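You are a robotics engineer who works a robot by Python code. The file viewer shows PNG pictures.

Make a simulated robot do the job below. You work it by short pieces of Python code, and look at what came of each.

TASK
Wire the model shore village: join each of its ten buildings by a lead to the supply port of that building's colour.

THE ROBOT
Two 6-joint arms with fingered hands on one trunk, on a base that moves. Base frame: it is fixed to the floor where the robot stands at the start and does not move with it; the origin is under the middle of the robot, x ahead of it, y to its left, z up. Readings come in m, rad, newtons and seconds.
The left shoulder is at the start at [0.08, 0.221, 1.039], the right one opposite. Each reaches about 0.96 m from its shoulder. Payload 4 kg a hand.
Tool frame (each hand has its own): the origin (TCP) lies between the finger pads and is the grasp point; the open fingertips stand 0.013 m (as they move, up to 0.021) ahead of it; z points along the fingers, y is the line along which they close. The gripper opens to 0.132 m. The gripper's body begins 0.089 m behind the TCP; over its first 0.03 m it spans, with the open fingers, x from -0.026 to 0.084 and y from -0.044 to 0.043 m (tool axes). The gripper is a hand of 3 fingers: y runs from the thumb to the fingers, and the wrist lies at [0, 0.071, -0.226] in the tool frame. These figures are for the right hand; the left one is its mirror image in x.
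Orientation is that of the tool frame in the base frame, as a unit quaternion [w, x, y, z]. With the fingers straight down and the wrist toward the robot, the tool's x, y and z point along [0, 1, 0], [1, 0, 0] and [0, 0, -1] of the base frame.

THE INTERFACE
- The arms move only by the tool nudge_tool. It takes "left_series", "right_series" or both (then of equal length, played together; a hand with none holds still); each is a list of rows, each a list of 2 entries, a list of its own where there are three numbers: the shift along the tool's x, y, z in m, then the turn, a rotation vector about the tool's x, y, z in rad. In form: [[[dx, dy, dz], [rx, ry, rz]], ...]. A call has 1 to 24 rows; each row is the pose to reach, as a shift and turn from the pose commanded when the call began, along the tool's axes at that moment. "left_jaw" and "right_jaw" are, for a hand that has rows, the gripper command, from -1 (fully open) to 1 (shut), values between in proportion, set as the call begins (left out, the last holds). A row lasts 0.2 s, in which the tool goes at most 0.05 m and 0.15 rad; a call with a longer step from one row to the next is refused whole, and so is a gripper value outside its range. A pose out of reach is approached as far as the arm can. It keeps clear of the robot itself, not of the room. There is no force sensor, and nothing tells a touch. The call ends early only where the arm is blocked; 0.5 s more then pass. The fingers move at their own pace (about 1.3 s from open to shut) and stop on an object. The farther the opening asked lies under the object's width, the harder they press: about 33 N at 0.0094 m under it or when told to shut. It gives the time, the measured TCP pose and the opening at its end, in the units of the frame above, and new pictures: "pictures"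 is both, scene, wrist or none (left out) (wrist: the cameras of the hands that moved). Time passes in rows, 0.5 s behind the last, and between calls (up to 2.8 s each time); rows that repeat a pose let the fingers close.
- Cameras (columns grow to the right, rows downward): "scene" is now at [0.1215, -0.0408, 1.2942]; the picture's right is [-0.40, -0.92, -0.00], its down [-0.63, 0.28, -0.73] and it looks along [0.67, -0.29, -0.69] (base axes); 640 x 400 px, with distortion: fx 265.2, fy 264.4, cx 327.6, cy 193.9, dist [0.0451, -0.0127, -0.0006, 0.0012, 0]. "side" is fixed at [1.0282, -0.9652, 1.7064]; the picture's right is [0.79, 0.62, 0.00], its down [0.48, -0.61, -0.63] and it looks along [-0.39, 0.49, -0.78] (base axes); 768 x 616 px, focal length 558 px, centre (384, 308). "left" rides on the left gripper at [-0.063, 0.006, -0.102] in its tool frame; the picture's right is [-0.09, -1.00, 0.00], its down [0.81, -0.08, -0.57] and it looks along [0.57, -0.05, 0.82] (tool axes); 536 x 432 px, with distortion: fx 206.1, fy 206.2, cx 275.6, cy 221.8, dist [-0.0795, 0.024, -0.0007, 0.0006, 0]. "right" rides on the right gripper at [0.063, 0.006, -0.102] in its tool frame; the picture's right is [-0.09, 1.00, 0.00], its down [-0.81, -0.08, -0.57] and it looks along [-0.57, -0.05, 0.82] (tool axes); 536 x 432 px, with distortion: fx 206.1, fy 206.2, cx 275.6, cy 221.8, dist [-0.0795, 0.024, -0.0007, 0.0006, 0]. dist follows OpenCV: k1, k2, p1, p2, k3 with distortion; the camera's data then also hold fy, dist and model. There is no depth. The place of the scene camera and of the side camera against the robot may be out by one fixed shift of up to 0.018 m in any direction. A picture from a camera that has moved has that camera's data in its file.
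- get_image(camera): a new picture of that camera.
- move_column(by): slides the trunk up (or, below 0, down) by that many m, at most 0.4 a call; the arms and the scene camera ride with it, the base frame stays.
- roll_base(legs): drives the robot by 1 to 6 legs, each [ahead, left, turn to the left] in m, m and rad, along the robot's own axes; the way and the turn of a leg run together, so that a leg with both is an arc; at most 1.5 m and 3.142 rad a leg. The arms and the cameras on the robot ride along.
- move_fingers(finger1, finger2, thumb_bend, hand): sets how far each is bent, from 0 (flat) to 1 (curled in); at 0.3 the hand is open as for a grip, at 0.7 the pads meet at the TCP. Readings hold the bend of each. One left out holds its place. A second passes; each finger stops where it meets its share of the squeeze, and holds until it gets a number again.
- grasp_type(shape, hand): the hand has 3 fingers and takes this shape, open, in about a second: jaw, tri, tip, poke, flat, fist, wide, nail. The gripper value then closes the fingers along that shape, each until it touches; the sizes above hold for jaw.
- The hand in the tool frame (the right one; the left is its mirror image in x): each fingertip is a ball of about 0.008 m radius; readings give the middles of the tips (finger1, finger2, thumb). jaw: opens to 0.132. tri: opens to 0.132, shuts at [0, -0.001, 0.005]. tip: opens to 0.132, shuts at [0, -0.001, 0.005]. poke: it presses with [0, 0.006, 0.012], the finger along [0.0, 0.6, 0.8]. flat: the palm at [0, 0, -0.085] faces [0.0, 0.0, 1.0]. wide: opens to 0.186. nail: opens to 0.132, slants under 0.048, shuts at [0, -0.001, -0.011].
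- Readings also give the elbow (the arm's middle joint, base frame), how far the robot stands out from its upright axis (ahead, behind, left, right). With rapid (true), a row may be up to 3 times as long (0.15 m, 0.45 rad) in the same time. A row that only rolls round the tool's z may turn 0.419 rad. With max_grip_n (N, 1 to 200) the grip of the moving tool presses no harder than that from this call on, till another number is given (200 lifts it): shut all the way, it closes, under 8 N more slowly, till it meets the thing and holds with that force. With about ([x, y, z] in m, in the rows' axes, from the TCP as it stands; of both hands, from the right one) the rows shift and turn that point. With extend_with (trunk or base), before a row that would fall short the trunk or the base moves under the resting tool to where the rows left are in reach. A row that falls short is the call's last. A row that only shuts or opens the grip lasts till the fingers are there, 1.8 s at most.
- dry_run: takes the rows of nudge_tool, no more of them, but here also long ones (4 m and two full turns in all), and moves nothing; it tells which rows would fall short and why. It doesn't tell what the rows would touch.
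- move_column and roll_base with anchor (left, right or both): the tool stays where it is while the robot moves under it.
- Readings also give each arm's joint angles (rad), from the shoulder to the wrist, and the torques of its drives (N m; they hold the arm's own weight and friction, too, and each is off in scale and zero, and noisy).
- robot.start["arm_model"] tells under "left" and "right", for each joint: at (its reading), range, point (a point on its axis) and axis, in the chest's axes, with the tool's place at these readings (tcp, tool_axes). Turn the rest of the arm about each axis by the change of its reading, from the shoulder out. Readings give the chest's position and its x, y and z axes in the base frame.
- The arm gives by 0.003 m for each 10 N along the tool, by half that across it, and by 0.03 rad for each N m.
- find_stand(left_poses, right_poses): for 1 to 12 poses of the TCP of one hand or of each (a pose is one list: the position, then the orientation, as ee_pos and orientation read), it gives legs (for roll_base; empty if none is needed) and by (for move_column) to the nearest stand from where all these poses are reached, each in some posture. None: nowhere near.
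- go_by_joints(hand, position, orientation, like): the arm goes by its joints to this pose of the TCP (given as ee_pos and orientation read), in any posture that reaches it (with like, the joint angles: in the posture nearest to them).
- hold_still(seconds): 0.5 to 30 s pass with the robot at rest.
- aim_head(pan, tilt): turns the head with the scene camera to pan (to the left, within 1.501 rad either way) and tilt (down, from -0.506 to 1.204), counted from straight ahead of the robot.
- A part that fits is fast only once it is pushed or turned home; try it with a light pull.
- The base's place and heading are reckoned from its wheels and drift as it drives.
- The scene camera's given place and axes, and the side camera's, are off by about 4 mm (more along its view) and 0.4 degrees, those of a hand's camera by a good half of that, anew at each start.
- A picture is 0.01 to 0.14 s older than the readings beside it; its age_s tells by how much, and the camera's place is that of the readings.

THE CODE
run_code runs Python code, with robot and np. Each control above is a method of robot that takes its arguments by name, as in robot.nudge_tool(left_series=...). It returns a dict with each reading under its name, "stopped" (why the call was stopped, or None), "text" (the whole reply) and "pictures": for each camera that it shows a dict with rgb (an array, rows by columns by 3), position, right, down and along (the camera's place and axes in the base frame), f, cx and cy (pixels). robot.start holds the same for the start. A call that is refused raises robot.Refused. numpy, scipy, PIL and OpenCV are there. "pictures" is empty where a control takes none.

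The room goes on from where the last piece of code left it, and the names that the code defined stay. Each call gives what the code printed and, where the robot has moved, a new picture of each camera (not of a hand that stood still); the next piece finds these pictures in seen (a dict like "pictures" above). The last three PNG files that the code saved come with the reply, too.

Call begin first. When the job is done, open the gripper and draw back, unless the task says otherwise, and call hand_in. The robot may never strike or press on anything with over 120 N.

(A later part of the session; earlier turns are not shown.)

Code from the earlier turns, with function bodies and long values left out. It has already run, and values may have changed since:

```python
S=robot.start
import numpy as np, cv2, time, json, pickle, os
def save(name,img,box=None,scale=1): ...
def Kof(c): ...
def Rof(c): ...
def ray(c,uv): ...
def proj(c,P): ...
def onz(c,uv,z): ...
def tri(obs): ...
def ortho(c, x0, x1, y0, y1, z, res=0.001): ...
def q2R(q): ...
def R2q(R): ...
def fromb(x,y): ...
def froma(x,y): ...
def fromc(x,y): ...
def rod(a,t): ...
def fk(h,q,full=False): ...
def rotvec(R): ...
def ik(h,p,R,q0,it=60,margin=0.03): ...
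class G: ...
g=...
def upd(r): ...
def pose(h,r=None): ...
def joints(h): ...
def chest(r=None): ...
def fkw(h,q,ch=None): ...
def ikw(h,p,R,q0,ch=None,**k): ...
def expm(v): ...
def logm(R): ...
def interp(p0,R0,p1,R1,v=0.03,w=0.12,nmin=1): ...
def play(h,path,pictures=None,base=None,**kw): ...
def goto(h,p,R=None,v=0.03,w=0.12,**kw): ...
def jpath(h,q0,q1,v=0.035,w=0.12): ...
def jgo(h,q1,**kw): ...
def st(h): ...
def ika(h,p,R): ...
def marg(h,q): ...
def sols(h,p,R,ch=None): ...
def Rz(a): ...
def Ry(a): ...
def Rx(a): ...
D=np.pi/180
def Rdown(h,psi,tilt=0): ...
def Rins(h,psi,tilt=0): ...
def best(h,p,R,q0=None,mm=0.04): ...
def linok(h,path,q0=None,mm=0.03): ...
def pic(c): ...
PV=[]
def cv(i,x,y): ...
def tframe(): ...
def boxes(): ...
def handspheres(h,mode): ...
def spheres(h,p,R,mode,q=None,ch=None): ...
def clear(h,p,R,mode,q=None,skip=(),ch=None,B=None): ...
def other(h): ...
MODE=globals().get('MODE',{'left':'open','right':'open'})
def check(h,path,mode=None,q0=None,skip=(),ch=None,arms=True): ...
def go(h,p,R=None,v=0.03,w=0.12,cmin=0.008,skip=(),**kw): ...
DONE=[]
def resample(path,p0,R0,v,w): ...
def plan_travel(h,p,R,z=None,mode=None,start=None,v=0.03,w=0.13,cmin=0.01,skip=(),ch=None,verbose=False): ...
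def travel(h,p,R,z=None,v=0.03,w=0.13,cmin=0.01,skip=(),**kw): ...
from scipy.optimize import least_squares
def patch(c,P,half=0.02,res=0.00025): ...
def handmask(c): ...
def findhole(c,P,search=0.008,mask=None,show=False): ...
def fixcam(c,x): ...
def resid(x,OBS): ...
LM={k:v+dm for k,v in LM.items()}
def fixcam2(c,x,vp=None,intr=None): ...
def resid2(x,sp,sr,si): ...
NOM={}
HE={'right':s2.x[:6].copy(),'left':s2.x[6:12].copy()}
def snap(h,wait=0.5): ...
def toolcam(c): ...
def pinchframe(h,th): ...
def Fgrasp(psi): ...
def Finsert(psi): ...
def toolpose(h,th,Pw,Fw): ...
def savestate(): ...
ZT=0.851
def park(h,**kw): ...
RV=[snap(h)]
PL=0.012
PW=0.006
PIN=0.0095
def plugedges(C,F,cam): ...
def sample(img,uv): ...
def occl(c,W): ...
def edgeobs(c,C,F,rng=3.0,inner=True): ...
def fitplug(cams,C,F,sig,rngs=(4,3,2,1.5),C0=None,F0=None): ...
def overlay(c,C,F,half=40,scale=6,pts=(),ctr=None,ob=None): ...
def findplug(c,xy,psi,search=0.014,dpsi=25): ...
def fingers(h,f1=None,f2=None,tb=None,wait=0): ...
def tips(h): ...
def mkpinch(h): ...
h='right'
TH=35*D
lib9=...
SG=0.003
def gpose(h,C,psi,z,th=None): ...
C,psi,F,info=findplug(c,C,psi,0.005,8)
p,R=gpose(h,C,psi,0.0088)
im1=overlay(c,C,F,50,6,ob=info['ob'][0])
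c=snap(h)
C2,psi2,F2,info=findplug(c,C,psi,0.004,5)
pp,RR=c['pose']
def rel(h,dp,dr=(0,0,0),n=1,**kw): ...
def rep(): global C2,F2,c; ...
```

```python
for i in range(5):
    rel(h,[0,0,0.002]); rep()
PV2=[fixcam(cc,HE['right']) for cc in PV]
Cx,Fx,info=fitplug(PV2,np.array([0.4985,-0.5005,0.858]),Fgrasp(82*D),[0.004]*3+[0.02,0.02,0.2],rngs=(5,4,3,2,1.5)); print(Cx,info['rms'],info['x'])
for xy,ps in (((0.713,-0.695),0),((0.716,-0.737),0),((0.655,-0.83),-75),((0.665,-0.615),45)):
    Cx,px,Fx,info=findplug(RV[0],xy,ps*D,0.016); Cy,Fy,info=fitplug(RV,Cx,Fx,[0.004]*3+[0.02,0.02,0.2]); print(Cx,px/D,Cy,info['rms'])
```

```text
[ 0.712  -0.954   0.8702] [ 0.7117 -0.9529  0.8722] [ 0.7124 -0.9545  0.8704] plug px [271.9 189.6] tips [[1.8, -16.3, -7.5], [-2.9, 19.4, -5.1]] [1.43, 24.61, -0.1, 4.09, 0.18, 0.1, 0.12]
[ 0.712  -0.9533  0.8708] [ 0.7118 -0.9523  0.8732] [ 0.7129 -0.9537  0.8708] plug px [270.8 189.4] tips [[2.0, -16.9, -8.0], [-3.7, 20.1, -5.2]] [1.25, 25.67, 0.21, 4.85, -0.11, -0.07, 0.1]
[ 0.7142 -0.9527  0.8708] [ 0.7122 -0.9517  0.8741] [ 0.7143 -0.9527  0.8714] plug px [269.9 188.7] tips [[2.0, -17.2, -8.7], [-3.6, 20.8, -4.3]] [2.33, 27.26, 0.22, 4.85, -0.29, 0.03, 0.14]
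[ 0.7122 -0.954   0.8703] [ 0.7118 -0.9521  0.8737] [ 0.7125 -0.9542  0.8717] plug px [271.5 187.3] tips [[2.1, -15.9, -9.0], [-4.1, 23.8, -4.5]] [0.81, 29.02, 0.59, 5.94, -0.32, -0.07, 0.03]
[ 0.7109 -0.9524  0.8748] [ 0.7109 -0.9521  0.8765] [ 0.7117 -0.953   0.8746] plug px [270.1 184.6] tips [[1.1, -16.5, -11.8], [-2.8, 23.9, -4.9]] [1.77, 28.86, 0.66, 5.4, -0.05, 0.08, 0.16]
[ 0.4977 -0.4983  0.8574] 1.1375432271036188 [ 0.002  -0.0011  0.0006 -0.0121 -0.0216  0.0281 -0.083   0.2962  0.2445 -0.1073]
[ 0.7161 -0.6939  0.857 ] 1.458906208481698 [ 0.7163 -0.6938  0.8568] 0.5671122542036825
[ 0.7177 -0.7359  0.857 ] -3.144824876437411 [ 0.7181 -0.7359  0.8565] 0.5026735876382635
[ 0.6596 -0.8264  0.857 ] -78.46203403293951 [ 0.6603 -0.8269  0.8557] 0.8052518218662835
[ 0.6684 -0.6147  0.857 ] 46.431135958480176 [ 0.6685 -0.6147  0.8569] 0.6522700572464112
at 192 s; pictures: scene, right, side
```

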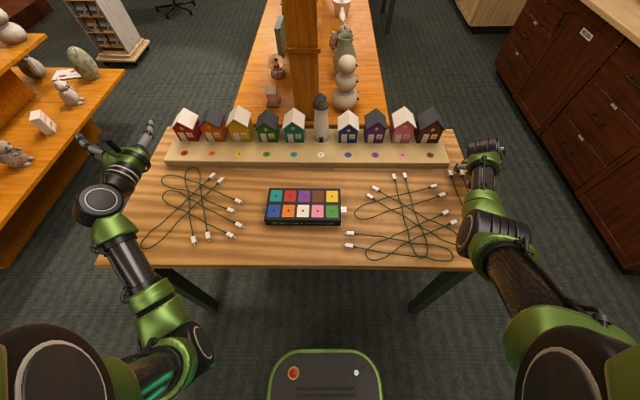

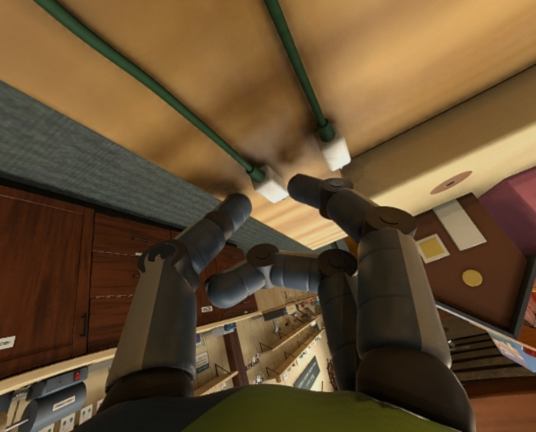

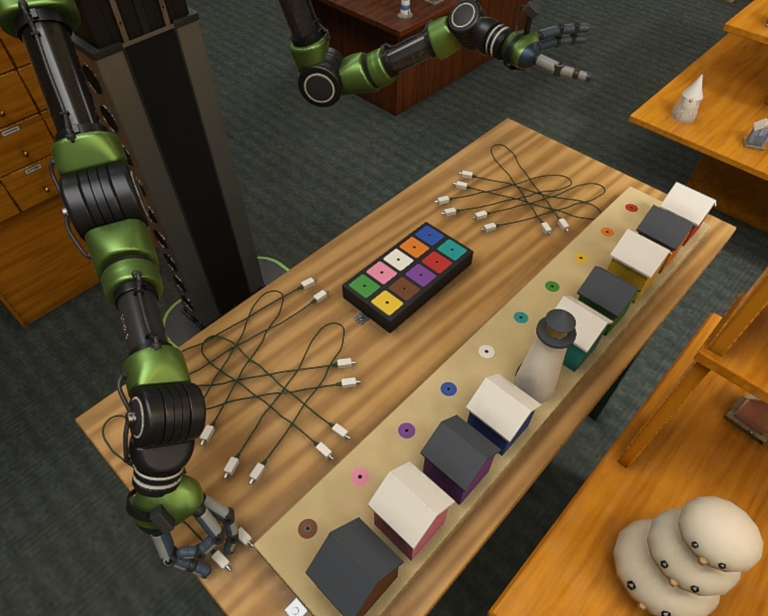

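```python
print(tips(h),g.r[h+'_bend'])
rel(h,[0,0,0.015],n=2)
TH=45*D
go(h,*gpose(h,C,psi,0.028)); fingers(h,0.64,None,0.655); c=snap(h); print(tips(h))
C,psi,F,info=findplug(c,C,psi,0.005,8); print(C,psi/D,info['rms'],info['sd'])
p,R=gpose(h,C,psi,0.012); print(clear(h,p,R,'pinch'))
go(h,p,R,v=0.006,skip=('table',)); rep()
for i in range(4):
    rel(h,[0,0,-0.001]); rep()
```

```text
[[ 0.0117  0.0181  0.0053]
 [-0.0119 -0.0215 -0.0438]
 [-0.0005 -0.021   0.0092]] [0.64, 1.0, 0.68]
[[ 0.0117  0.0181  0.0053]
 [-0.0119 -0.0215 -0.0438]
 [-0.0006 -0.0175  0.0038]]
[ 0.7113 -0.948   0.857 ] -3.086290213863712 0.8417948530183501 [0.0004 0.0001 0.0002 0.009  0.0069 0.0121]
(0.0032519271142347275, 'table', 14)
[ 0.708  -0.9508  0.8696] [ 0.7081 -0.9493  0.8717] [ 0.7085 -0.9513  0.87  ] plug px [269.1 192.4] tips [[-0.7, -18.9, -7.4], [-5.9, 18.3, -5.2]] [0.5, 28.66, -0.02, 5.78, 0.12, 0.3, 0.11]
[ 0.707  -0.9502  0.869 ] [ 0.7091 -0.9485  0.8719] [ 0.708  -0.9509  0.8696] plug px [269.  193.1] tips [[-0.6, -19.1, -7.0], [-5.6, 18.2, -4.8]] [1.14, 26.75, 1.69, 5.94, -0.01, 0.13, 0.13]
[ 0.7089 -0.9498  0.8699] [ 0.7063 -0.9494  0.8732] [ 0.7088 -0.95    0.8702] plug px [268.5 192.6] tips [[-1.4, -19.5, -7.6], [-5.7, 17.2, -4.3]] [0.28, 25.74, 1.91, 5.11, 0.05, -0.01, 0.0]
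[ 0.7085 -0.9508  0.8709] [ 0.7081 -0.9495  0.8731] [ 0.7087 -0.9512  0.8713] plug px [268.9 190.2] tips [[-0.4, -18.5, -8.6], [-3.5, 16.9, -5.1]] [-0.53, 22.07, 0.88, 4.48, 0.08, -0.16, 0.13]
[ 0.7083 -0.9513  0.8688] [ 0.7073 -0.9494  0.8691] [ 0.7085 -0.9514  0.8692] plug px [270.4 194.6] tips [[-2.8, -19.5, -6.6], [-10.5, 18.8, -5.4]] [-0.1, 26.46, 1.11, 4.36, 0.24, 0.13, 0.09]
at 202 s; pictures: scene, right, side
```

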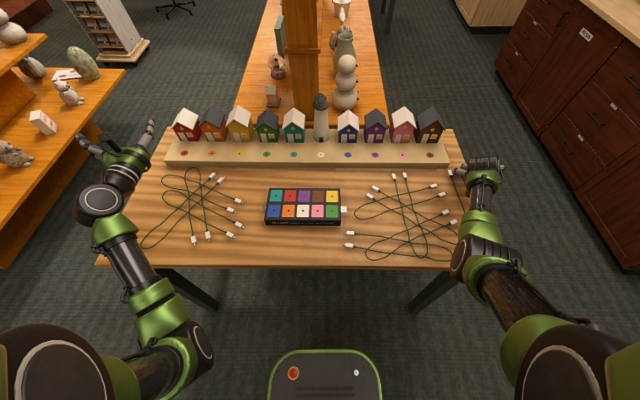

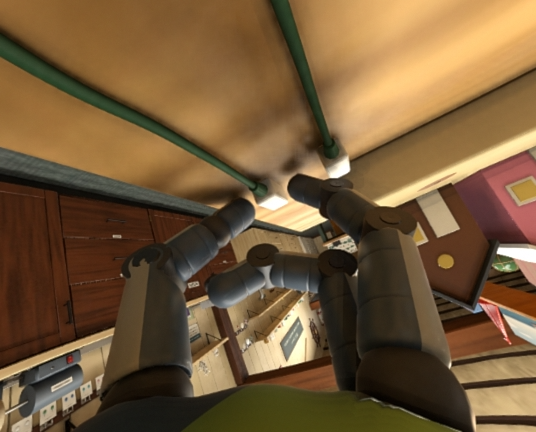

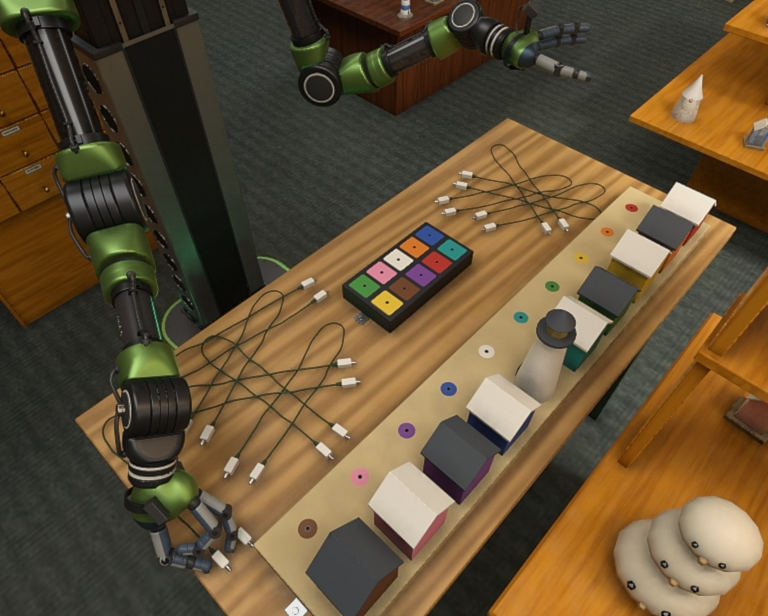

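```python
print(tips(h),g.r[h+'_bend'])
rel(h,[0,0,0.012],n=2); fingers(h,0.645,None,0.655)
TH=38*D
go(h,*gpose(h,C,psi,0.02)); c=snap(h)
p,R=gpose(h,np.array([0.7125,-0.9485,0.857]),-3*D,0.0112)
go(h,p,R,v=0.005,skip=('table',)); rep()
fingers(h,0.72,None,0.70,wait=0.5); print(tips(h),g.r[h+'_bend'],g.r[h+'_grip_width']); rep()
im1=overlay(c,C2,F2,50,6)
rel(h,[0,0,0.04],n=5); c=snap(h); print(tips(h),g.r[h+'_bend'])
pp,RR=c['pose']; pt,Fp=pinchframe(h,TH); Cw=pp+RR@(pt+Fp@[SG,0,0.005]); Fw=RR@Fp
Cw,Fw,info=fitplug([c],Cw,Fw,[0.003,0.001,0.002,0.1,0.2,0.1]); print(info['x'],info['rms'])
save('v1.png',np.hstack([im1,overlay(c,Cw,Fw,50,6)]))
```

```text
[[ 0.0117  0.0181  0.0053]
 [-0.0119 -0.0215 -0.0438]
 [-0.0001 -0.0189  0.0015]] [0.64, 1.0, 0.62]
[ 0.7129 -0.9497  0.8689] [ 0.712  -0.949   0.8718] [ 0.7135 -0.9505  0.8698] plug px [266.2 192.8] tips [[1.5, -20.1, -7.3], [-2.8, 17.7, -5.0]] [0.77, 27.53, 2.03, 4.88, -0.01, 0.05, 0.05]
[[ 0.0119  0.0109  0.0052]
 [-0.0119 -0.0215 -0.0438]
 [ 0.0003 -0.0118  0.0063]] [0.68, 1.0, 0.7] 0.01
[ 0.7125 -0.9501  0.8694] [ 0.7128 -0.9496  0.8743] [ 0.7131 -0.951   0.8704] plug px [270.8 191.4] tips [[-1.8, -11.7, -5.7], [-3.7, 13.8, -5.1]] [0.51, 26.82, 0.73, 4.32, 0.27, -0.02, -0.05]
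[[ 0.012   0.0103  0.0058]
 [-0.0119 -0.0215 -0.0438]
 [-0.0002 -0.012   0.0063]] [0.69, 1.0, 0.7]
[-0.0001 -0.0002  0.0017  0.0363 -0.0052 -0.0282 -0.0198] 0.6546799410770733
at 212 s; pictures: scene, right, side, v1.png
```

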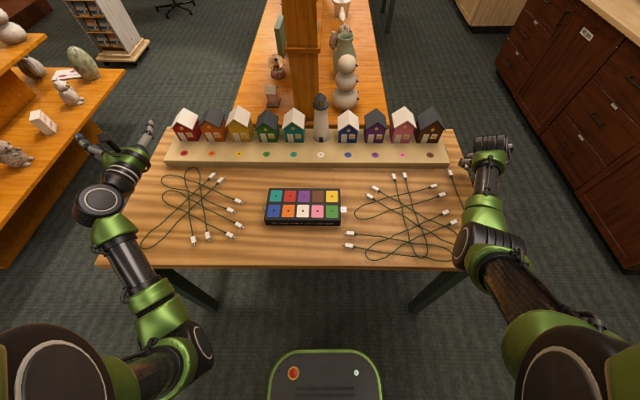

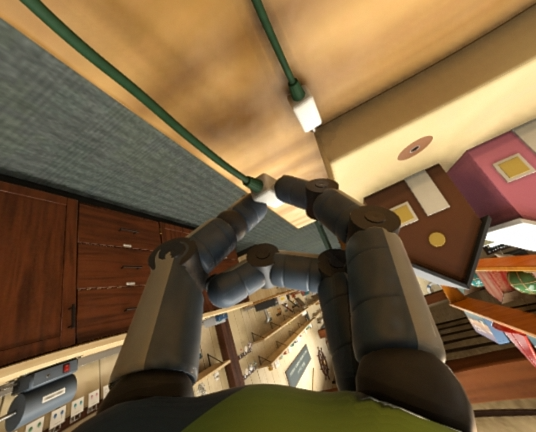

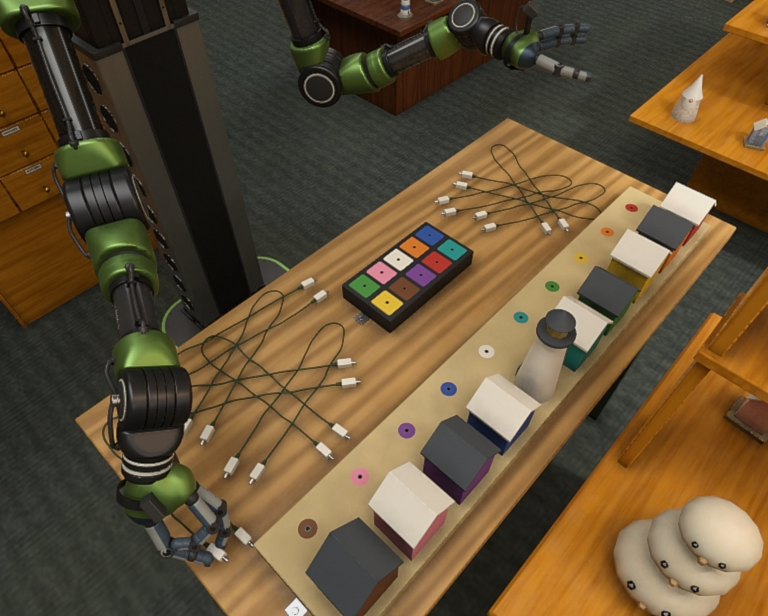

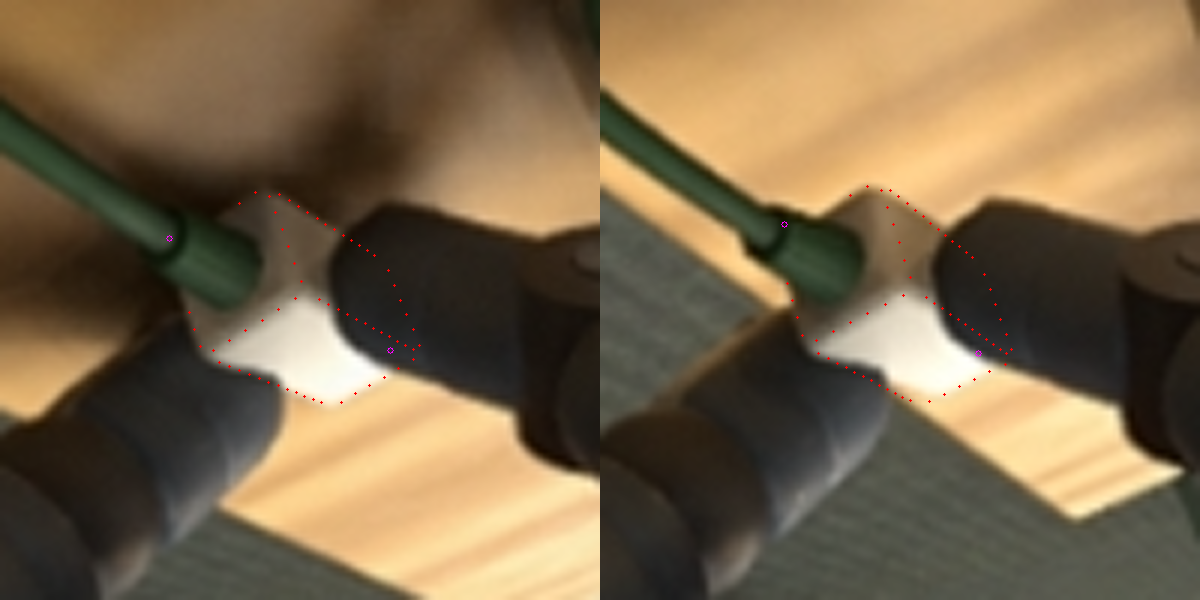

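```python
def inhand(c,Ct,Ft,sig=(0.002,0.0007,0.0015,0.08,0.15,0.08)):
    tc=toolcam(c); tc['pose']=(np.zeros(3),np.eye(3)); C_,F_,info=fitplug([tc],Ct,Ft,sig); return C_,F_,info,tc
Ct,Ft=RR.T@(Cw-pp),RR.T@Fw; c_lift=c
def ipose(Ct,Ft,hole,psi,gap):
    Fw=Finsert(psi); R=Fw@Ft.T; return np.array(hole)+[0,0,gap+PL+PIN]-R@Ct,R
p,R=ipose(Ct,Ft,LM['Hbrown'],-15*D,0.03)
path,k=plan_travel(h,p,R,z=0.97,verbose=True)
P_=np.array([p for p,R in path]); print(len(path),P_[::4])
play(h,path); c=snap(h); st(h); print(tips(h))
C3,F3,info,tc=inhand(c,Ct,Ft); print(info['x'],info['rms'])
save('v1.png',np.hstack([overlay(toolcam(c_lift),Ct,Ft,50,6),overlay(tc,Ct,Ft,50,6)]))
s=pic('side'); u,v=proj(s,pose(h)[0]).astype(int); save('v2.png',s['rgb'],(u-70,v-60,u+70,v+60),5)
```

```text
0.97 29 {'m': -8, 'c': (0.045679101491838466, 'base', 0), 'a': 0.3458108799384745, 'q': array([ 0.3402,  0.4498,  0.    ,  1.2454, -2.894 ,  0.2331, -0.1871])}
0.97 35 {'m': 0.744, 'c': (0.031, 'houses', 14), 'a': 0.349, 'q': array([ 0.4003,  0.5754,  0.    ,  0.9487,  1.3091, -0.9161,  0.8976])}
35 [[ 0.7117 -0.9499  0.9285]
 [ 0.716  -0.9426  0.97  ]
 [ 0.7247 -0.9279  0.97  ]
 [ 0.7334 -0.9133  0.97  ]
 [ 0.742  -0.8986  0.97  ]
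 [ 0.7507 -0.8839  0.97  ]
 [ 0.7593 -0.8693  0.97  ]
 [ 0.768  -0.8546  0.97  ]
 [ 0.7762 -0.8407  0.97  ]]
right [ 0.7774 -0.8413  0.9396] z [ 0.771  -0.1604 -0.6163] x [ 0.4412 -0.5633  0.6986] q [ 0.4    0.574  0.     0.955  1.304 -0.916  0.899] w 0.0096 t 220.1
[[ 0.012   0.0103  0.0058]
 [-0.0119 -0.0215 -0.0438]
 [-0.0002 -0.012   0.0063]]
[-0.0008 -0.0002  0.0007  0.0093 -0.1154 -0.0313  0.009 ] 0.6685449020125509
at 220 s; pictures: scene, right, side, v1.png, v2.png
```

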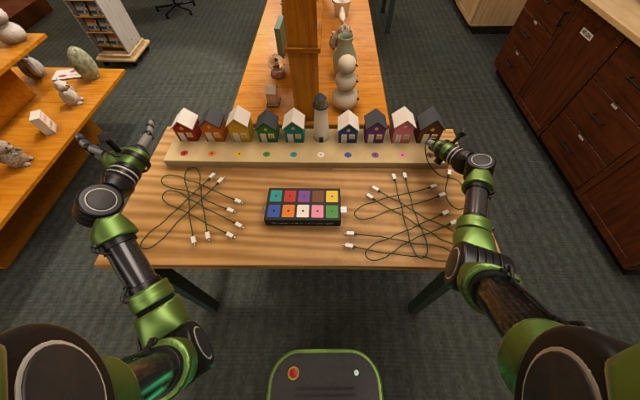

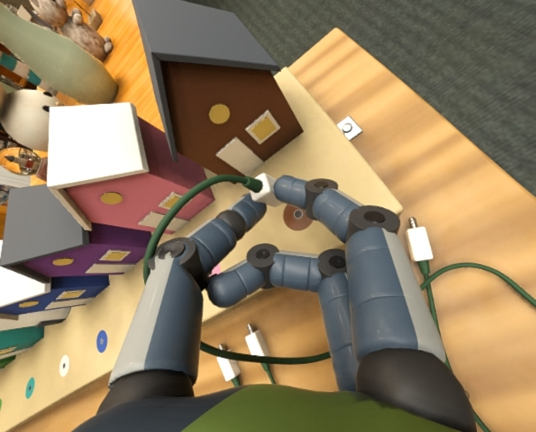

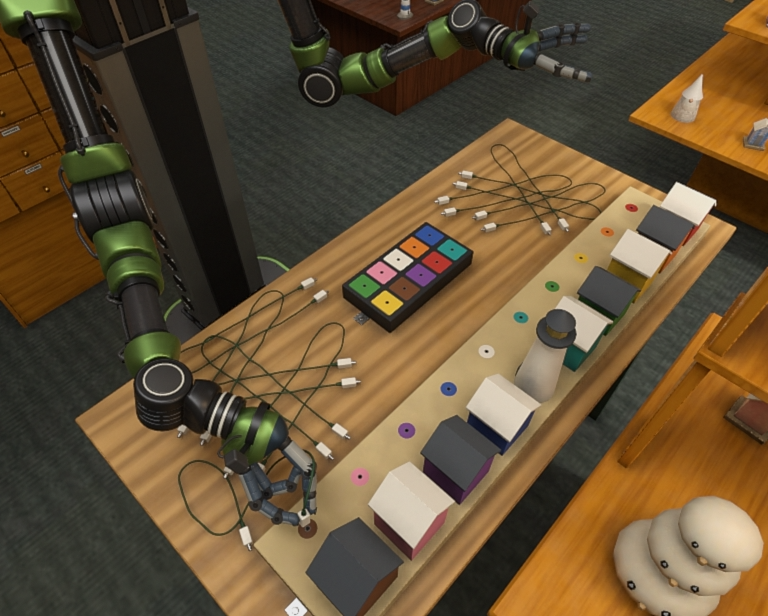

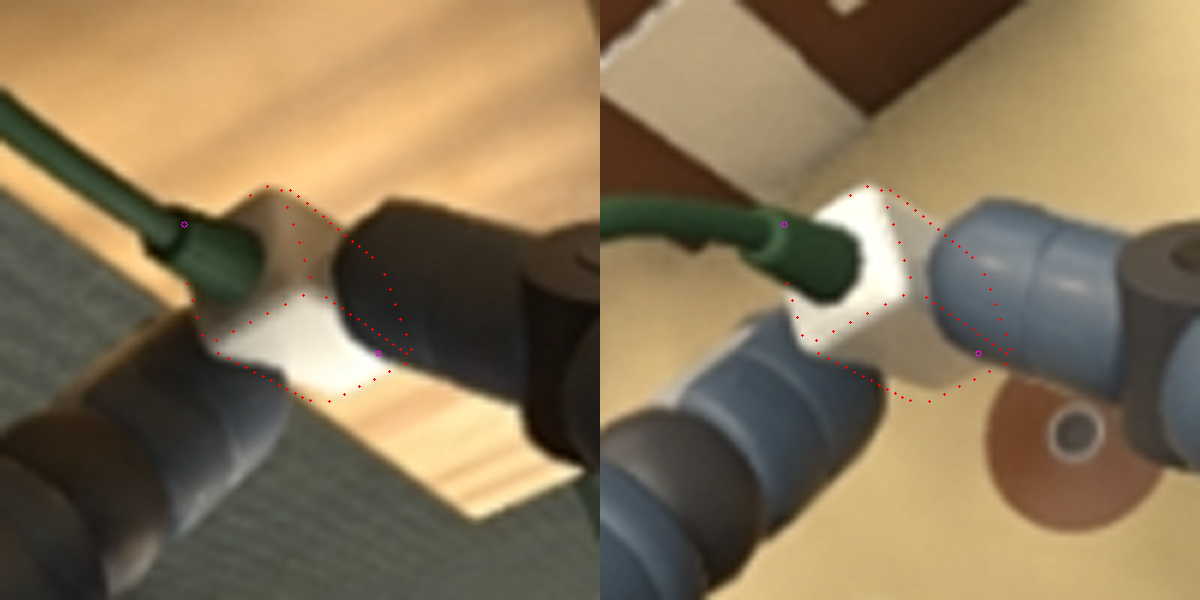

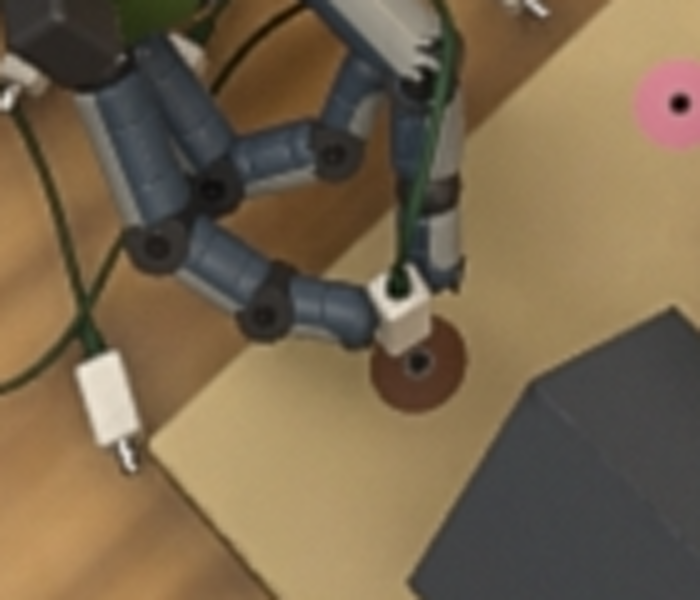

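```python
sd0=dict(S['pictures']['side']); sd0['position']=sd0['position']+np.array([0.003,-0.016,-0.007])
ob=[]
for k in LM:
    Pm=LM[k]; o=findhole(sd0,Pm,0.009)
    if o: ob.append((k,o['uv'],o['score']))
def f(x):
    cc=fixcam(sd0,x); return np.r_[(proj(cc,np.array([LM[o[0]] for o in ob]))-np.array([o[1] for o in ob])).ravel()/0.2,x[:3]/0.02,x[3:]/0.02]
s=least_squares(f,np.zeros(6),loss='soft_l1'); SIDE=fixcam(sd0,s.x); print(s.x,len(ob)); print((s.fun[:2*len(ob)]*0.2).reshape(-1,2).T.round(2))
lib10 = r'''
def side():
    c=dict(SIDE); c['rgb']=pic('side')['rgb']; c.pop('f32',None); return c
def selfocc(c,P,extra=0.004):
    """is the line of sight to P blocked by the own hand (rough)?"""
    h=c['hand']; p,R=c['pose']; L=handspheres(h,MODE[h])[:-7]; S_=L[:,:3]@R.T+p; o=c['position']; d=P-o; n=np.linalg.norm(d); d/=n
    t=(S_-o)@d; dist=np.sqrt(np.maximum(((S_-o)**2).sum(1)-t*t,0))
    return bool(((dist<L[:,3]*0.9+extra*t/n)&(t<n)&(t>0)).any())
def register(c,keys=None,search=0.003,verbose=True,minscore=5,sp=0.0006):
    ob=[]
    for k in (keys or LM):
        if k in DONE or np.linalg.norm(LM[k]-c['position'])>0.36 or selfocc(c,LM[k]): continue
        o=findhole(c,LM[k],search)
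        if o and o['score']>minscore: ob.append((k,o['uv'],o['score'],o['P']-LM[k]))
    if not ob:
        if verbose: print('no holes seen')
        return c,ob
    p,R=c['pose']; Rc=Rof(c)
    def mk(x):
        d=dict(c); Rv=expm(x[3:]); d['position']=p+x[:3]+Rv@(c['position']-p); d['right'],d['down'],d['along']=(Rv@Rc).T; d['pose']=(p+x[:3],Rv@R); return d
    def f(x):
        e=(proj(mk(x),np.array([LM[o[0]] for o in ob]))-np.array([o[1] for o in ob])).ravel()/0.3
        return np.r_[np.sign(e)*np.sqrt(2*np.log1p(e*e/2)),x[:3]/sp,x[3:]/0.002]
    s=least_squares(f,np.zeros(6),x_scale=0.001)
    if verbose: print('reg',[(o[0],np.round(o[3][:2]*1000,1).tolist()) for o in ob],'shift',(s.x*1000).round(1))
    d=mk(s.x); d['shift']=s.x; return d,ob
'''
open('/workdir/lib10.py','w').write(lib10); exec(lib10)
upd(robot.hold_still(seconds=4)); c=snap(h)
C4,F4,info,tc=inhand(c,C3,F3); print(info['x'],info['rms'])
c2,ob=register(c); pp,RR=c2['pose']; s=side()
Cw,Fw,info=fitplug([c2,s],pp+RR@C4,RR@F4,(0.002,0.001,0.002,0.08,0.15,0.08)); print(info['x'],info['rms'],info['sd']); print('axis',Fw[:,0],'tip-hole',Cw+Fw[:,0]*(PL+PIN)-LM['Hbrown'])
save('v1.png',np.hstack([overlay(c2,Cw,Fw,40,7,pts=[LM['Hbrown']],ob=info['ob'][0]),overlay(s,Cw,Fw,20,14,pts=[LM['Hbrown']],ob=info['ob'][1])]))
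```

```text
[-0.0029 -0.0035  0.0017 -0.0007  0.0065  0.0022] 20
[[-0.09 -0.1  -0.01  0.02  0.02 -0.01  0.03 -0.   -0.01 -0.07  0.1   0.09  0.06 -0.03  0.01  0.18  0.01 -0.   -0.03 -0.11]
 [-0.06 -0.05 -0.    0.04 -0.03 -0.01 -0.    0.01  0.   -0.01  0.02  0.03  0.03  0.06  0.05  0.04  0.   -0.05 -0.03 -0.06]]
[-0.0005 -0.     -0.0001  0.0026 -0.0196  0.0085  0.0109] 0.6888070472061084
no holes seen
[ 0.0013 -0.0002 -0.0003  0.0876  0.1092 -0.1053  0.0102 -0.0112] 0.9234824696464388 [0.0003 0.0001 0.0001 0.0271 0.0141 0.013 ]
axis [-0.009  -0.1272 -0.9918] tip-hole [ 0.0017 -0.004   0.031 ]
at 225 s; pictures: scene, side, v1.png
```

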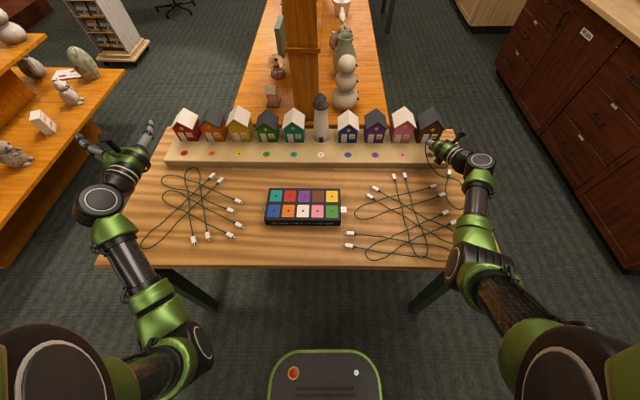

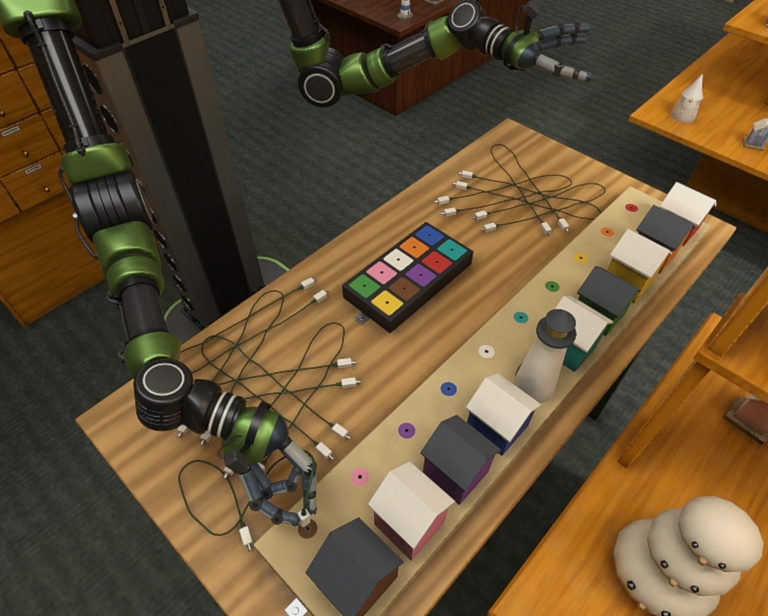

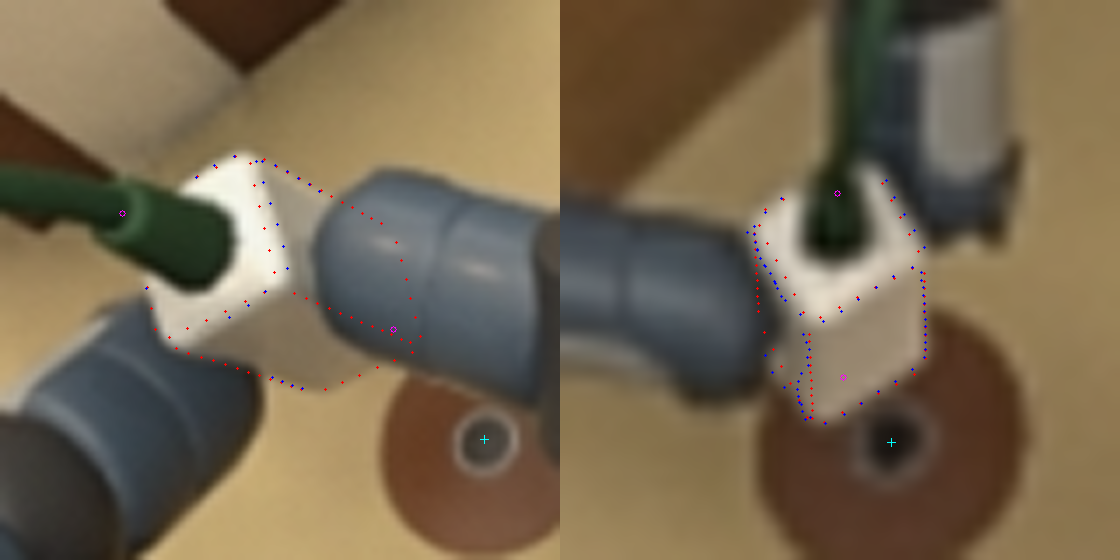

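```python
r=upd(robot.roll_base(legs=[[0.0,-0.25,0.0]],anchor='right')); print(r['robot x, y, heading'],r['stopped']); st('right'); print(chest()[0])
c=snap('right')
for k in ('Hbrown','Hblue','Hwhite','Hteal'):
    o=findhole(c,LM[k],0.012); print(k,None if o is None else (o['P']-LM[k],o['score']))
def lookpose(h,target,az,el,dist,pitch):
    """camera at dist from target, seen from azimuth az (direction of view) and elevation el; tool dipped by pitch, camera on top"""
    d=np.array([np.cos(az)*np.cos(el),np.sin(az)*np.cos(el),-np.sin(el)]); R=Rins(h,az,pitch)
    return np.array(target)-d*dist-R@NOM[h][0],R
for az in (-60,-75,-90):
  for el,dist,pitch in ((35,0.2,10),(30,0.2,20),(35,0.22,20)):
    p,R=lookpose('left',LM['Hbrown'],az*D,el*D,dist,pitch*D); print(az,el,dist,pitch,p,check('left',[(p,R)],mode='pinch',q0=best('left',p,R) if best('left',p,R) is not None else None))
```

```text
[-0.0211, -0.6155, -0.086] None
right [ 0.7776 -0.8438  0.9388] z [ 0.7706 -0.1633 -0.6161] x [ 0.4393 -0.5642  0.699 ] q [-0.049  0.421  0.     1.204  0.991 -0.539  1.304] w 0.0096 t 230.2
[-0.02   -0.6138  1.3989]
Hbrown (array([ 0.0001, -0.0028,  0.    ]), 2.6647541522979736)
Hblue (array([ 0.0006, -0.0039,  0.    ]), 48.01100158691406)
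Hwhite (array([ 0.0006, -0.0043,  0.    ]), 422.2383117675781)
Hteal (array([ 0.0008, -0.0047,  0.    ]), 42.49968338012695)
-60 35 0.2 10 [ 0.7465 -0.7854  0.9197] {'m': -9, 'c': (9, None, None), 'a': 9, 'q': array([ 0.606,  0.148,  0.   ,  1.946,  1.012, -0.897,  0.691])}
-60 30 0.2 20 [ 0.7342 -0.764   0.8906] {'m': -9, 'c': (9, None, None), 'a': 9, 'q': array([ 0.606,  0.148,  0.   ,  1.946,  1.012, -0.897,  0.691])}
-60 35 0.22 20 [ 0.7307 -0.758   0.9168] {'m': -9, 'c': (9, None, None), 'a': 9, 'q': array([ 0.606,  0.148,  0.   ,  1.946,  1.012, -0.897,  0.691])}
-75 35 0.2 10 [ 0.7637 -0.7765  0.9197] {'m': -9, 'c': (9, None, None), 'a': 9, 'q': array([ 0.606,  0.148,  0.   ,  1.946,  1.012, -0.897,  0.691])}
-75 30 0.2 20 [ 0.7573 -0.7527  0.8906] {'m': -9, 'c': (9, None, None), 'a': 9, 'q': array([ 0.606,  0.148,  0.   ,  1.946,  1.012, -0.897,  0.691])}
-75 35 0.22 20 [ 0.7555 -0.7459  0.9168] {'m': -9, 'c': (9, None, None), 'a': 9, 'q': array([ 0.606,  0.148,  0.   ,  1.946,  1.012, -0.897,  0.691])}
-90 35 0.2 10 [ 0.7825 -0.7724  0.9197] {'m': -9, 'c': (9, None, None), 'a': 9, 'q': array([ 0.606,  0.148,  0.   ,  1.946,  1.012, -0.897,  0.691])}
-90 30 0.2 20 [ 0.7825 -0.7476  0.8906] {'m': -9, 'c': (9, None, None), 'a': 9, 'q': array([ 0.606,  0.148,  0.   ,  1.946,  1.012, -0.897,  0.691])}
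-90 35 0.22 20 [ 0.7825 -0.7406  0.9168] {'m': -9, 'c': (9, None, None), 'a': 9, 'q': array([ 0.606,  0.148,  0.   ,  1.946,  1.012, -0.897,  0.691])}
at 231 s; pictures: scene, left, side
```

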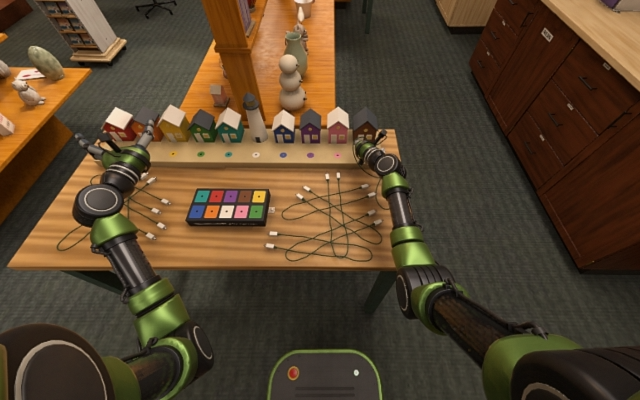

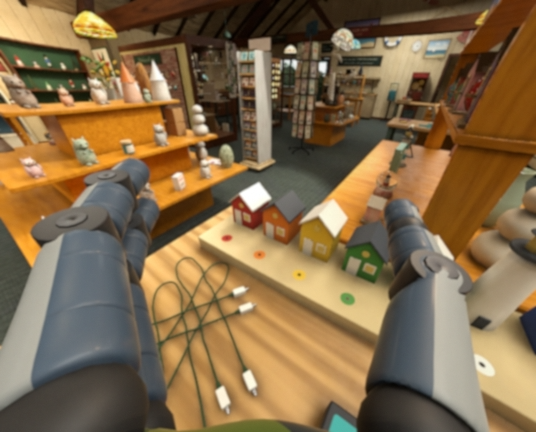

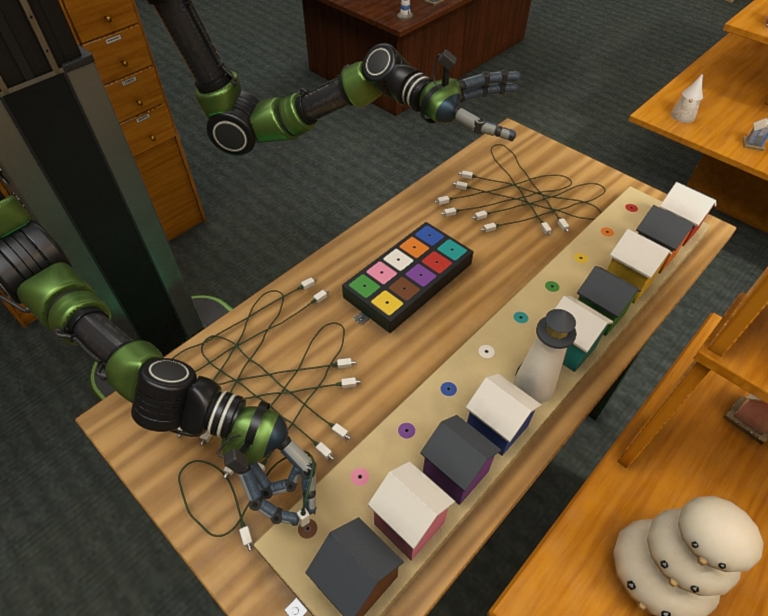

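```python
lib11 = r'''
PLUGS=globals().get('PLUGS',{})
def shiftworld(dp,yaw=0,about=None):
    global SIDE
    about=np.zeros(3) if about is None else about; R=Rz(yaw); f=lambda p:about+R@(p-about)+dp
    for k in LM: LM[k]=f(LM[k])
    for k in PLUGS: PLUGS[k]=(f(PLUGS[k][0]),PLUGS[k][1]+yaw)
    s=dict(SIDE); s['position']=f(s['position'])
    for k in ('right','down','along'): s[k]=R@s[k]
    SIDE=s
def reworld(cams,search=0.012,minscore=8):
    A=[];B=[];W=[]
    for c in cams:
        for k in LM:
            if k in DONE or np.linalg.norm(LM[k]-c['position'])>0.5 or ('hand' in c and selfocc(c,LM[k])): continue
            o=findhole(c,LM[k],search)
            if o and o['score']>minscore: A.append(LM[k].copy()); B.append(o['P']); W.append(0.2/o['dist'])
    if not A: print('reworld: nothing seen'); return
    A=np.array(A);B=np.array(B);W=np.array(W); m=A.mean(0)
    def f(x): return np.r_[(((A-m)@Rz(x[2]).T+m+[x[0],x[1],0]-B)[:,:2]*W[:,None]).ravel()/0.0007,x[2]/0.004]
    s=least_squares(f,np.r_[np.median(B-A,0)[:2],0],loss='cauchy',x_scale=0.001); print('reworld',len(A),(s.x*1000).round(1),'res mm',np.round(np.abs(s.fun[:-1]).max()*0.7,1),np.round(np.median(np.abs(s.fun[:-1]))*0.7,1))
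    shiftworld(np.array([s.x[0],s.x[1],0]),s.x[2],m)
def blocked(o,P,S_,r):
    d=P-o; n=np.linalg.norm(d); d=d/n; t=np.clip((S_-o)@d,0,n); return float((np.linalg.norm(S_-o-np.outer(t,d),axis=1)-r).min())
def findobs(h,target,hold=None,n=3,dmin=0.14):
    """poses from which hand h sees target (a hole) and the 25 mm above it"""
    oh=other(h); ph,Rh=hold or pose(oh); qh=best(oh,ph,Rh,mm=-1); PO,rO=spheres(oh,ph,Rh,MODE[oh],qh); B=boxes(); out=[]
    dh=target-(ph+Rh@NOM[oh][0]); azh=np.arctan2(dh[1],dh[0]); sg=-1 if h=='left' else 1; q0=joints(h); o_,Rt=tframe()
    for daz in (50,65,80,95,110):
      az=azh+sg*daz*D
      for el in (25,32,40):
        for dist in (0.15,0.18,0.21,0.25,0.3):
          if dist<dmin: continue
          d=np.array([np.cos(az)*np.cos(el*D),np.sin(az)*np.cos(el*D),-np.sin(el*D)]); cam=target-d*dist
          if min(blocked(cam,target+[0,0,z],PO,rO) for z in (0.0,0.008))<0.002: continue
          Q=(target+np.outer(np.linspace(0.1,1,12),cam-target)-o_)@Rt
          if any(((Q>np.array(lo)-0.003)&(Q<np.array(hi)+0.003)).all(1).any() for nme,lo,hi in B[2:] if nme!='supply'): continue
          for fam,ts in (('d',(10,30,50)),('i',(-10,10,30))):
           for t in ts:
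            for dy in (-30,0,30):
              R=(Rdown if fam=='d' else Rins)(h,az+dy*D,t*D); p=cam-R@NOM[h][0]; dc=(R@NOM[h][1]).T@d
              if dc[2]<0.3 or abs(dc[0]/dc[2])>1.0 or not(-0.85<dc[1]/dc[2]<0.65): continue
              so=[(m,q) for m,q in sols(h,p,R) if m>0.06 and q[5]*q0[5]>0]
              if not so: continue
              m,q=so[0]; P,r=spheres(h,p,R,MODE[h],q)
              if blocked(cam,target,P[:-18],r[:-18])<0.006: continue
              a=float((np.linalg.norm(P[:,None]-PO[None],axis=2)-r[:,None]-rO[None]).min())
              if a<0.035: continue
              cl=clear(h,p,R,MODE[h],q,B=B)
              if cl[0]<0.025: continue
              cost=dist/0.05+abs(daz-85)/40+(el-25)/20+0.15*np.abs(q-q0).sum()
              out.append((cost,p,R,dict(daz=daz,el=el,dist=dist,fam=fam,t=t,dy=dy,m=round(m,2),a=round(a,3),cl=cl)))
    out.sort(key=lambda o:o[0]); return out[:n]
'''
open('/workdir/lib11.py','w').write(lib11); exec(lib11)
reworld([c])
t0=time.time(); ob=findobs('left',LM['Hbrown'],hold=ipose(C4,F4,LM['Hbrown'],-15*D,0.0),n=6); print(time.time()-t0)
for o in ob: print(o[0],o[1],o[3])
```

```text
reworld 2 [ 0.6 -4.   0. ] res mm 0.1 0.0
0.6622693538665771
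6.03701003287983 [ 0.679  -0.7699  0.9107] {'daz': 65, 'el': 25, 'dist': 0.25, 'fam': 'i', 't': 10, 'dy': 0, 'm': 0.9, 'a': 0.053, 'cl': (0.027856498329357153, 'base', 5)}
6.0928403484928975 [ 0.7007 -0.7284  0.9107] {'daz': 65, 'el': 25, 'dist': 0.25, 'fam': 'i', 't': 10, 'dy': 30, 'm': 1.07, 'a': 0.039, 'cl': (0.038930152132422624, 'table', 21)}
6.198357455915939 [ 0.6646 -0.7584  0.9115] {'daz': 65, 'el': 32, 'dist': 0.25, 'fam': 'i', 't': 30, 'dy': 0, 'm': 0.88, 'a': 0.064, 'cl': (0.039620905273816905, 'table', 5)}
6.26544743524194 [ 0.6795 -0.7326  0.9115] {'daz': 65, 'el': 32, 'dist': 0.25, 'fam': 'i', 't': 30, 'dy': 30, 'm': 1.22, 'a': 0.046, 'cl': (0.039620905273816905, 'table', 5)}
6.3635959662844055 [ 0.6782 -0.6599  0.9058] {'daz': 80, 'el': 25, 'dist': 0.3, 'fam': 'i', 't': 30, 'dy': 30, 'm': 1.0, 'a': 0.101, 'cl': (0.03392656773772552, 'table', 5)}
6.422150278907735 [ 0.6388 -0.7733  0.9115] {'daz': 65, 'el': 32, 'dist': 0.25, 'fam': 'i', 't': 30, 'dy': -30, 'm': 0.4, 'a': 0.058, 'cl': (0.039620905273816905, 'table', 5)}
at 231 s; pictures: none, as the robot has not moved
```

```python
mkpinch('left')
ob=findobs('left',LM['Hbrown'],hold=ipose(C4,F4,LM['Hbrown'],-15*D,0.0),n=6)
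for o in ob: print(o[0],o[1],o[3])
go('right',*ipose(C4,F4,LM['Hbrown'],-15*D,0.008),v=0.01,cmin=0.003)
travel('left',ob[0][1],ob[0][2]); cl=snap('left'); c=snap('right',0)
cl2,_=register(cl,search=0.005); c2,_=register(c)
C5,F5,info,tc=inhand(c,C4,F4); print(info['x'],info['rms']); pp,RR=c2['pose']; Cw=pp+RR@C5; Fw=RR@F5; s=side()
print('axis',Fw[:,0],'tip-hole',Cw+Fw[:,0]*(PL+PIN)-LM['Hbrown'])
save('v1.png',np.hstack([overlay(c2,Cw,Fw,32,8,pts=[LM['Hbrown']]),overlay(cl2,Cw,Fw,32,8,pts=[LM['Hbrown']]),overlay(s,Cw,Fw,16,16,pts=[LM['Hbrown']])]))
```

```text
[[-0.0124  0.0202  0.005 ]
 [ 0.0117 -0.0224 -0.0446]
 [-0.0004 -0.0192  0.0039]] [0.63, 1.0, 0.64]
5.476276395022033 [ 0.6911 -0.7796  0.8903] {'daz': 65, 'el': 32, 'dist': 0.21, 'fam': 'i', 't': 30, 'dy': 0, 'm': 0.91, 'a': 0.041, 'cl': (0.029316439549901936, 'table', 14)}
5.492217605483505 [ 0.706  -0.7538  0.8903] {'daz': 65, 'el': 32, 'dist': 0.21, 'fam': 'i', 't': 30, 'dy': 30, 'm': 1.08, 'a': 0.039, 'cl': (0.029316439549901936, 'table', 14)}
5.669166275948713 [ 0.7352 -0.7096  0.9107] {'daz': 80, 'el': 25, 'dist': 0.25, 'fam': 'i', 't': 10, 'dy': 30, 'm': 0.88, 'a': 0.071, 'cl': (0.028748000575981474, 'base', 14)}
5.761761367064299 [ 0.7137 -0.7081  0.9115] {'daz': 80, 'el': 32, 'dist': 0.25, 'fam': 'i', 't': 30, 'dy': 30, 'm': 1.09, 'a': 0.068, 'cl': (0.03961349793990776, 'base', 0)}
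5.984043996629598 [ 0.6926 -0.7292  0.9115] {'daz': 80, 'el': 32, 'dist': 0.25, 'fam': 'i', 't': 30, 'dy': 0, 'm': 0.57, 'a': 0.079, 'cl': (0.05051321011923016, 'table', 14)}
5.989802223815795 [ 0.7439 -0.7213  0.9375] {'daz': 80, 'el': 32, 'dist': 0.25, 'fam': 'i', 't': 10, 'dy': 30, 'm': 0.94, 'a': 0.043, 'cl': (0.04626154947944523, 'base', 14)}
reg [('Hpink', [-0.1, 2.3])] shift [ 0.3 -0.6  0.4  0.1 -0.5 -0.9]
no holes seen
[ 0.0004 -0.0006 -0.0007 -0.0665  0.0734 -0.0547  0.0325] 0.8599177731574055
axis [-0.0827 -0.0342 -0.996 ] tip-hole [-0.0021 -0.002   0.0078]
at 244 s; pictures: scene, right, left, side, v1.png
```

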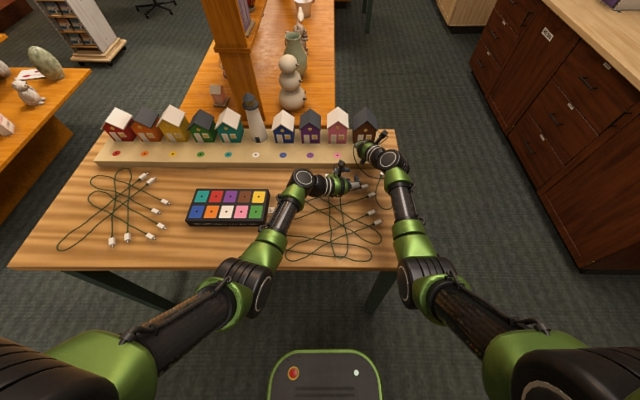

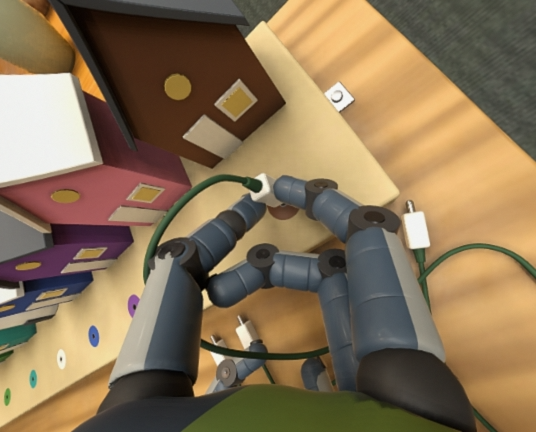

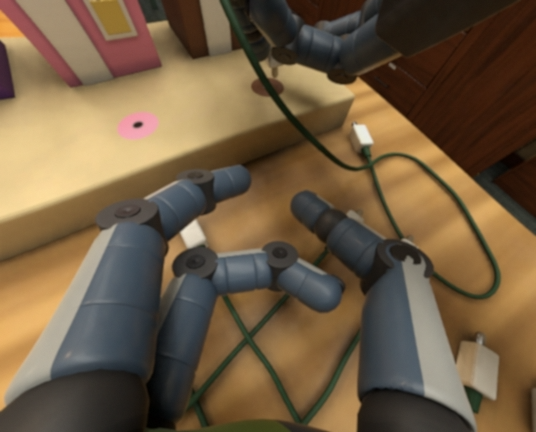

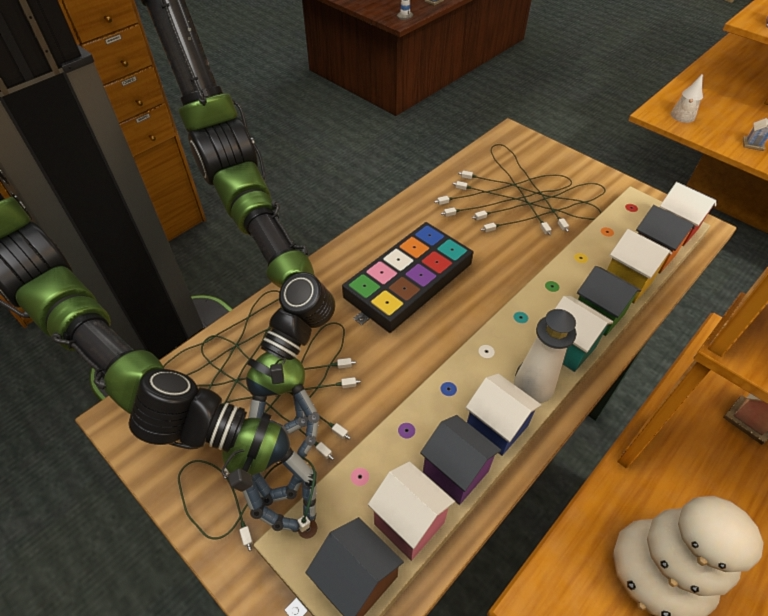

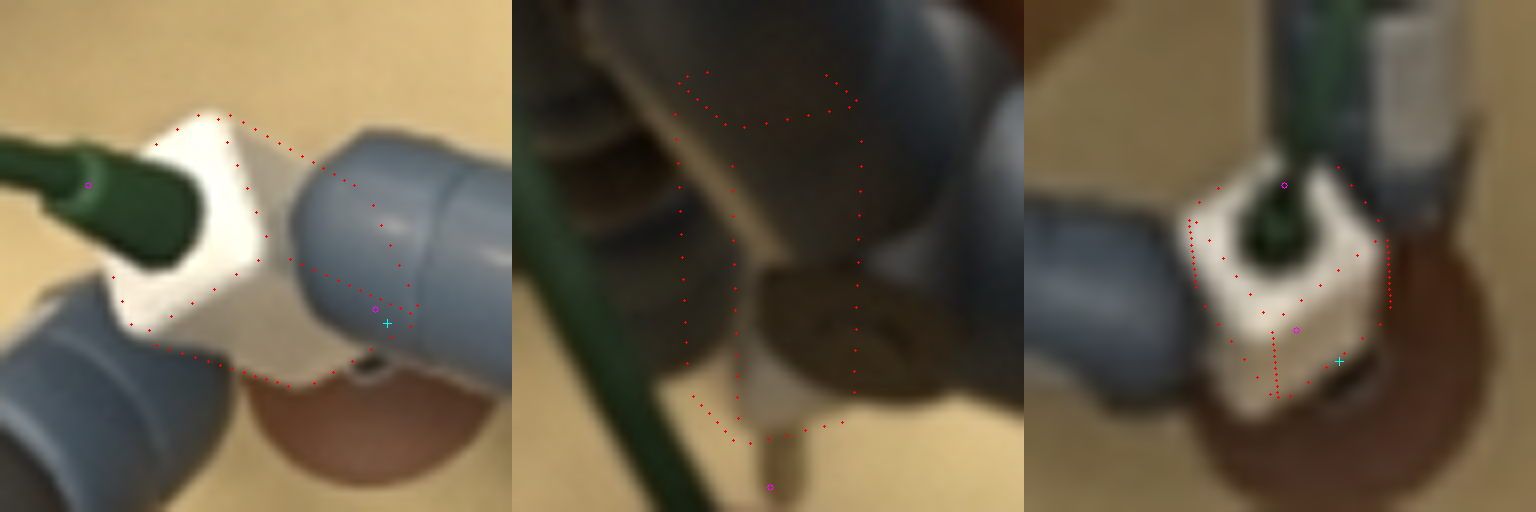

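```python
H=LM['Hbrown']
print(proj(cl,H),proj(cl2,H),proj(cl2,Cw+Fw[:,0]*(PL+PIN)))
ring=[H+0.013*np.array([np.cos(a),np.sin(a),0]) for a in np.arange(0,6.28,0.5236)]
save('v1.png',np.hstack([overlay(cl2,Cw,None,24,14,pts=[H]+ring,ctr=H+[0,0,0.008]),overlay(c2,Cw,None,24,14,pts=[H]+ring,ctr=H)]))
print(np.round(proj(cl2,H+[0,0,0.008])))
```

```text
[269.4252  84.8668] [268.8519  85.7752] [272.8762  77.0084]
[269.  76.]
at 244 s; pictures: v1.png
```

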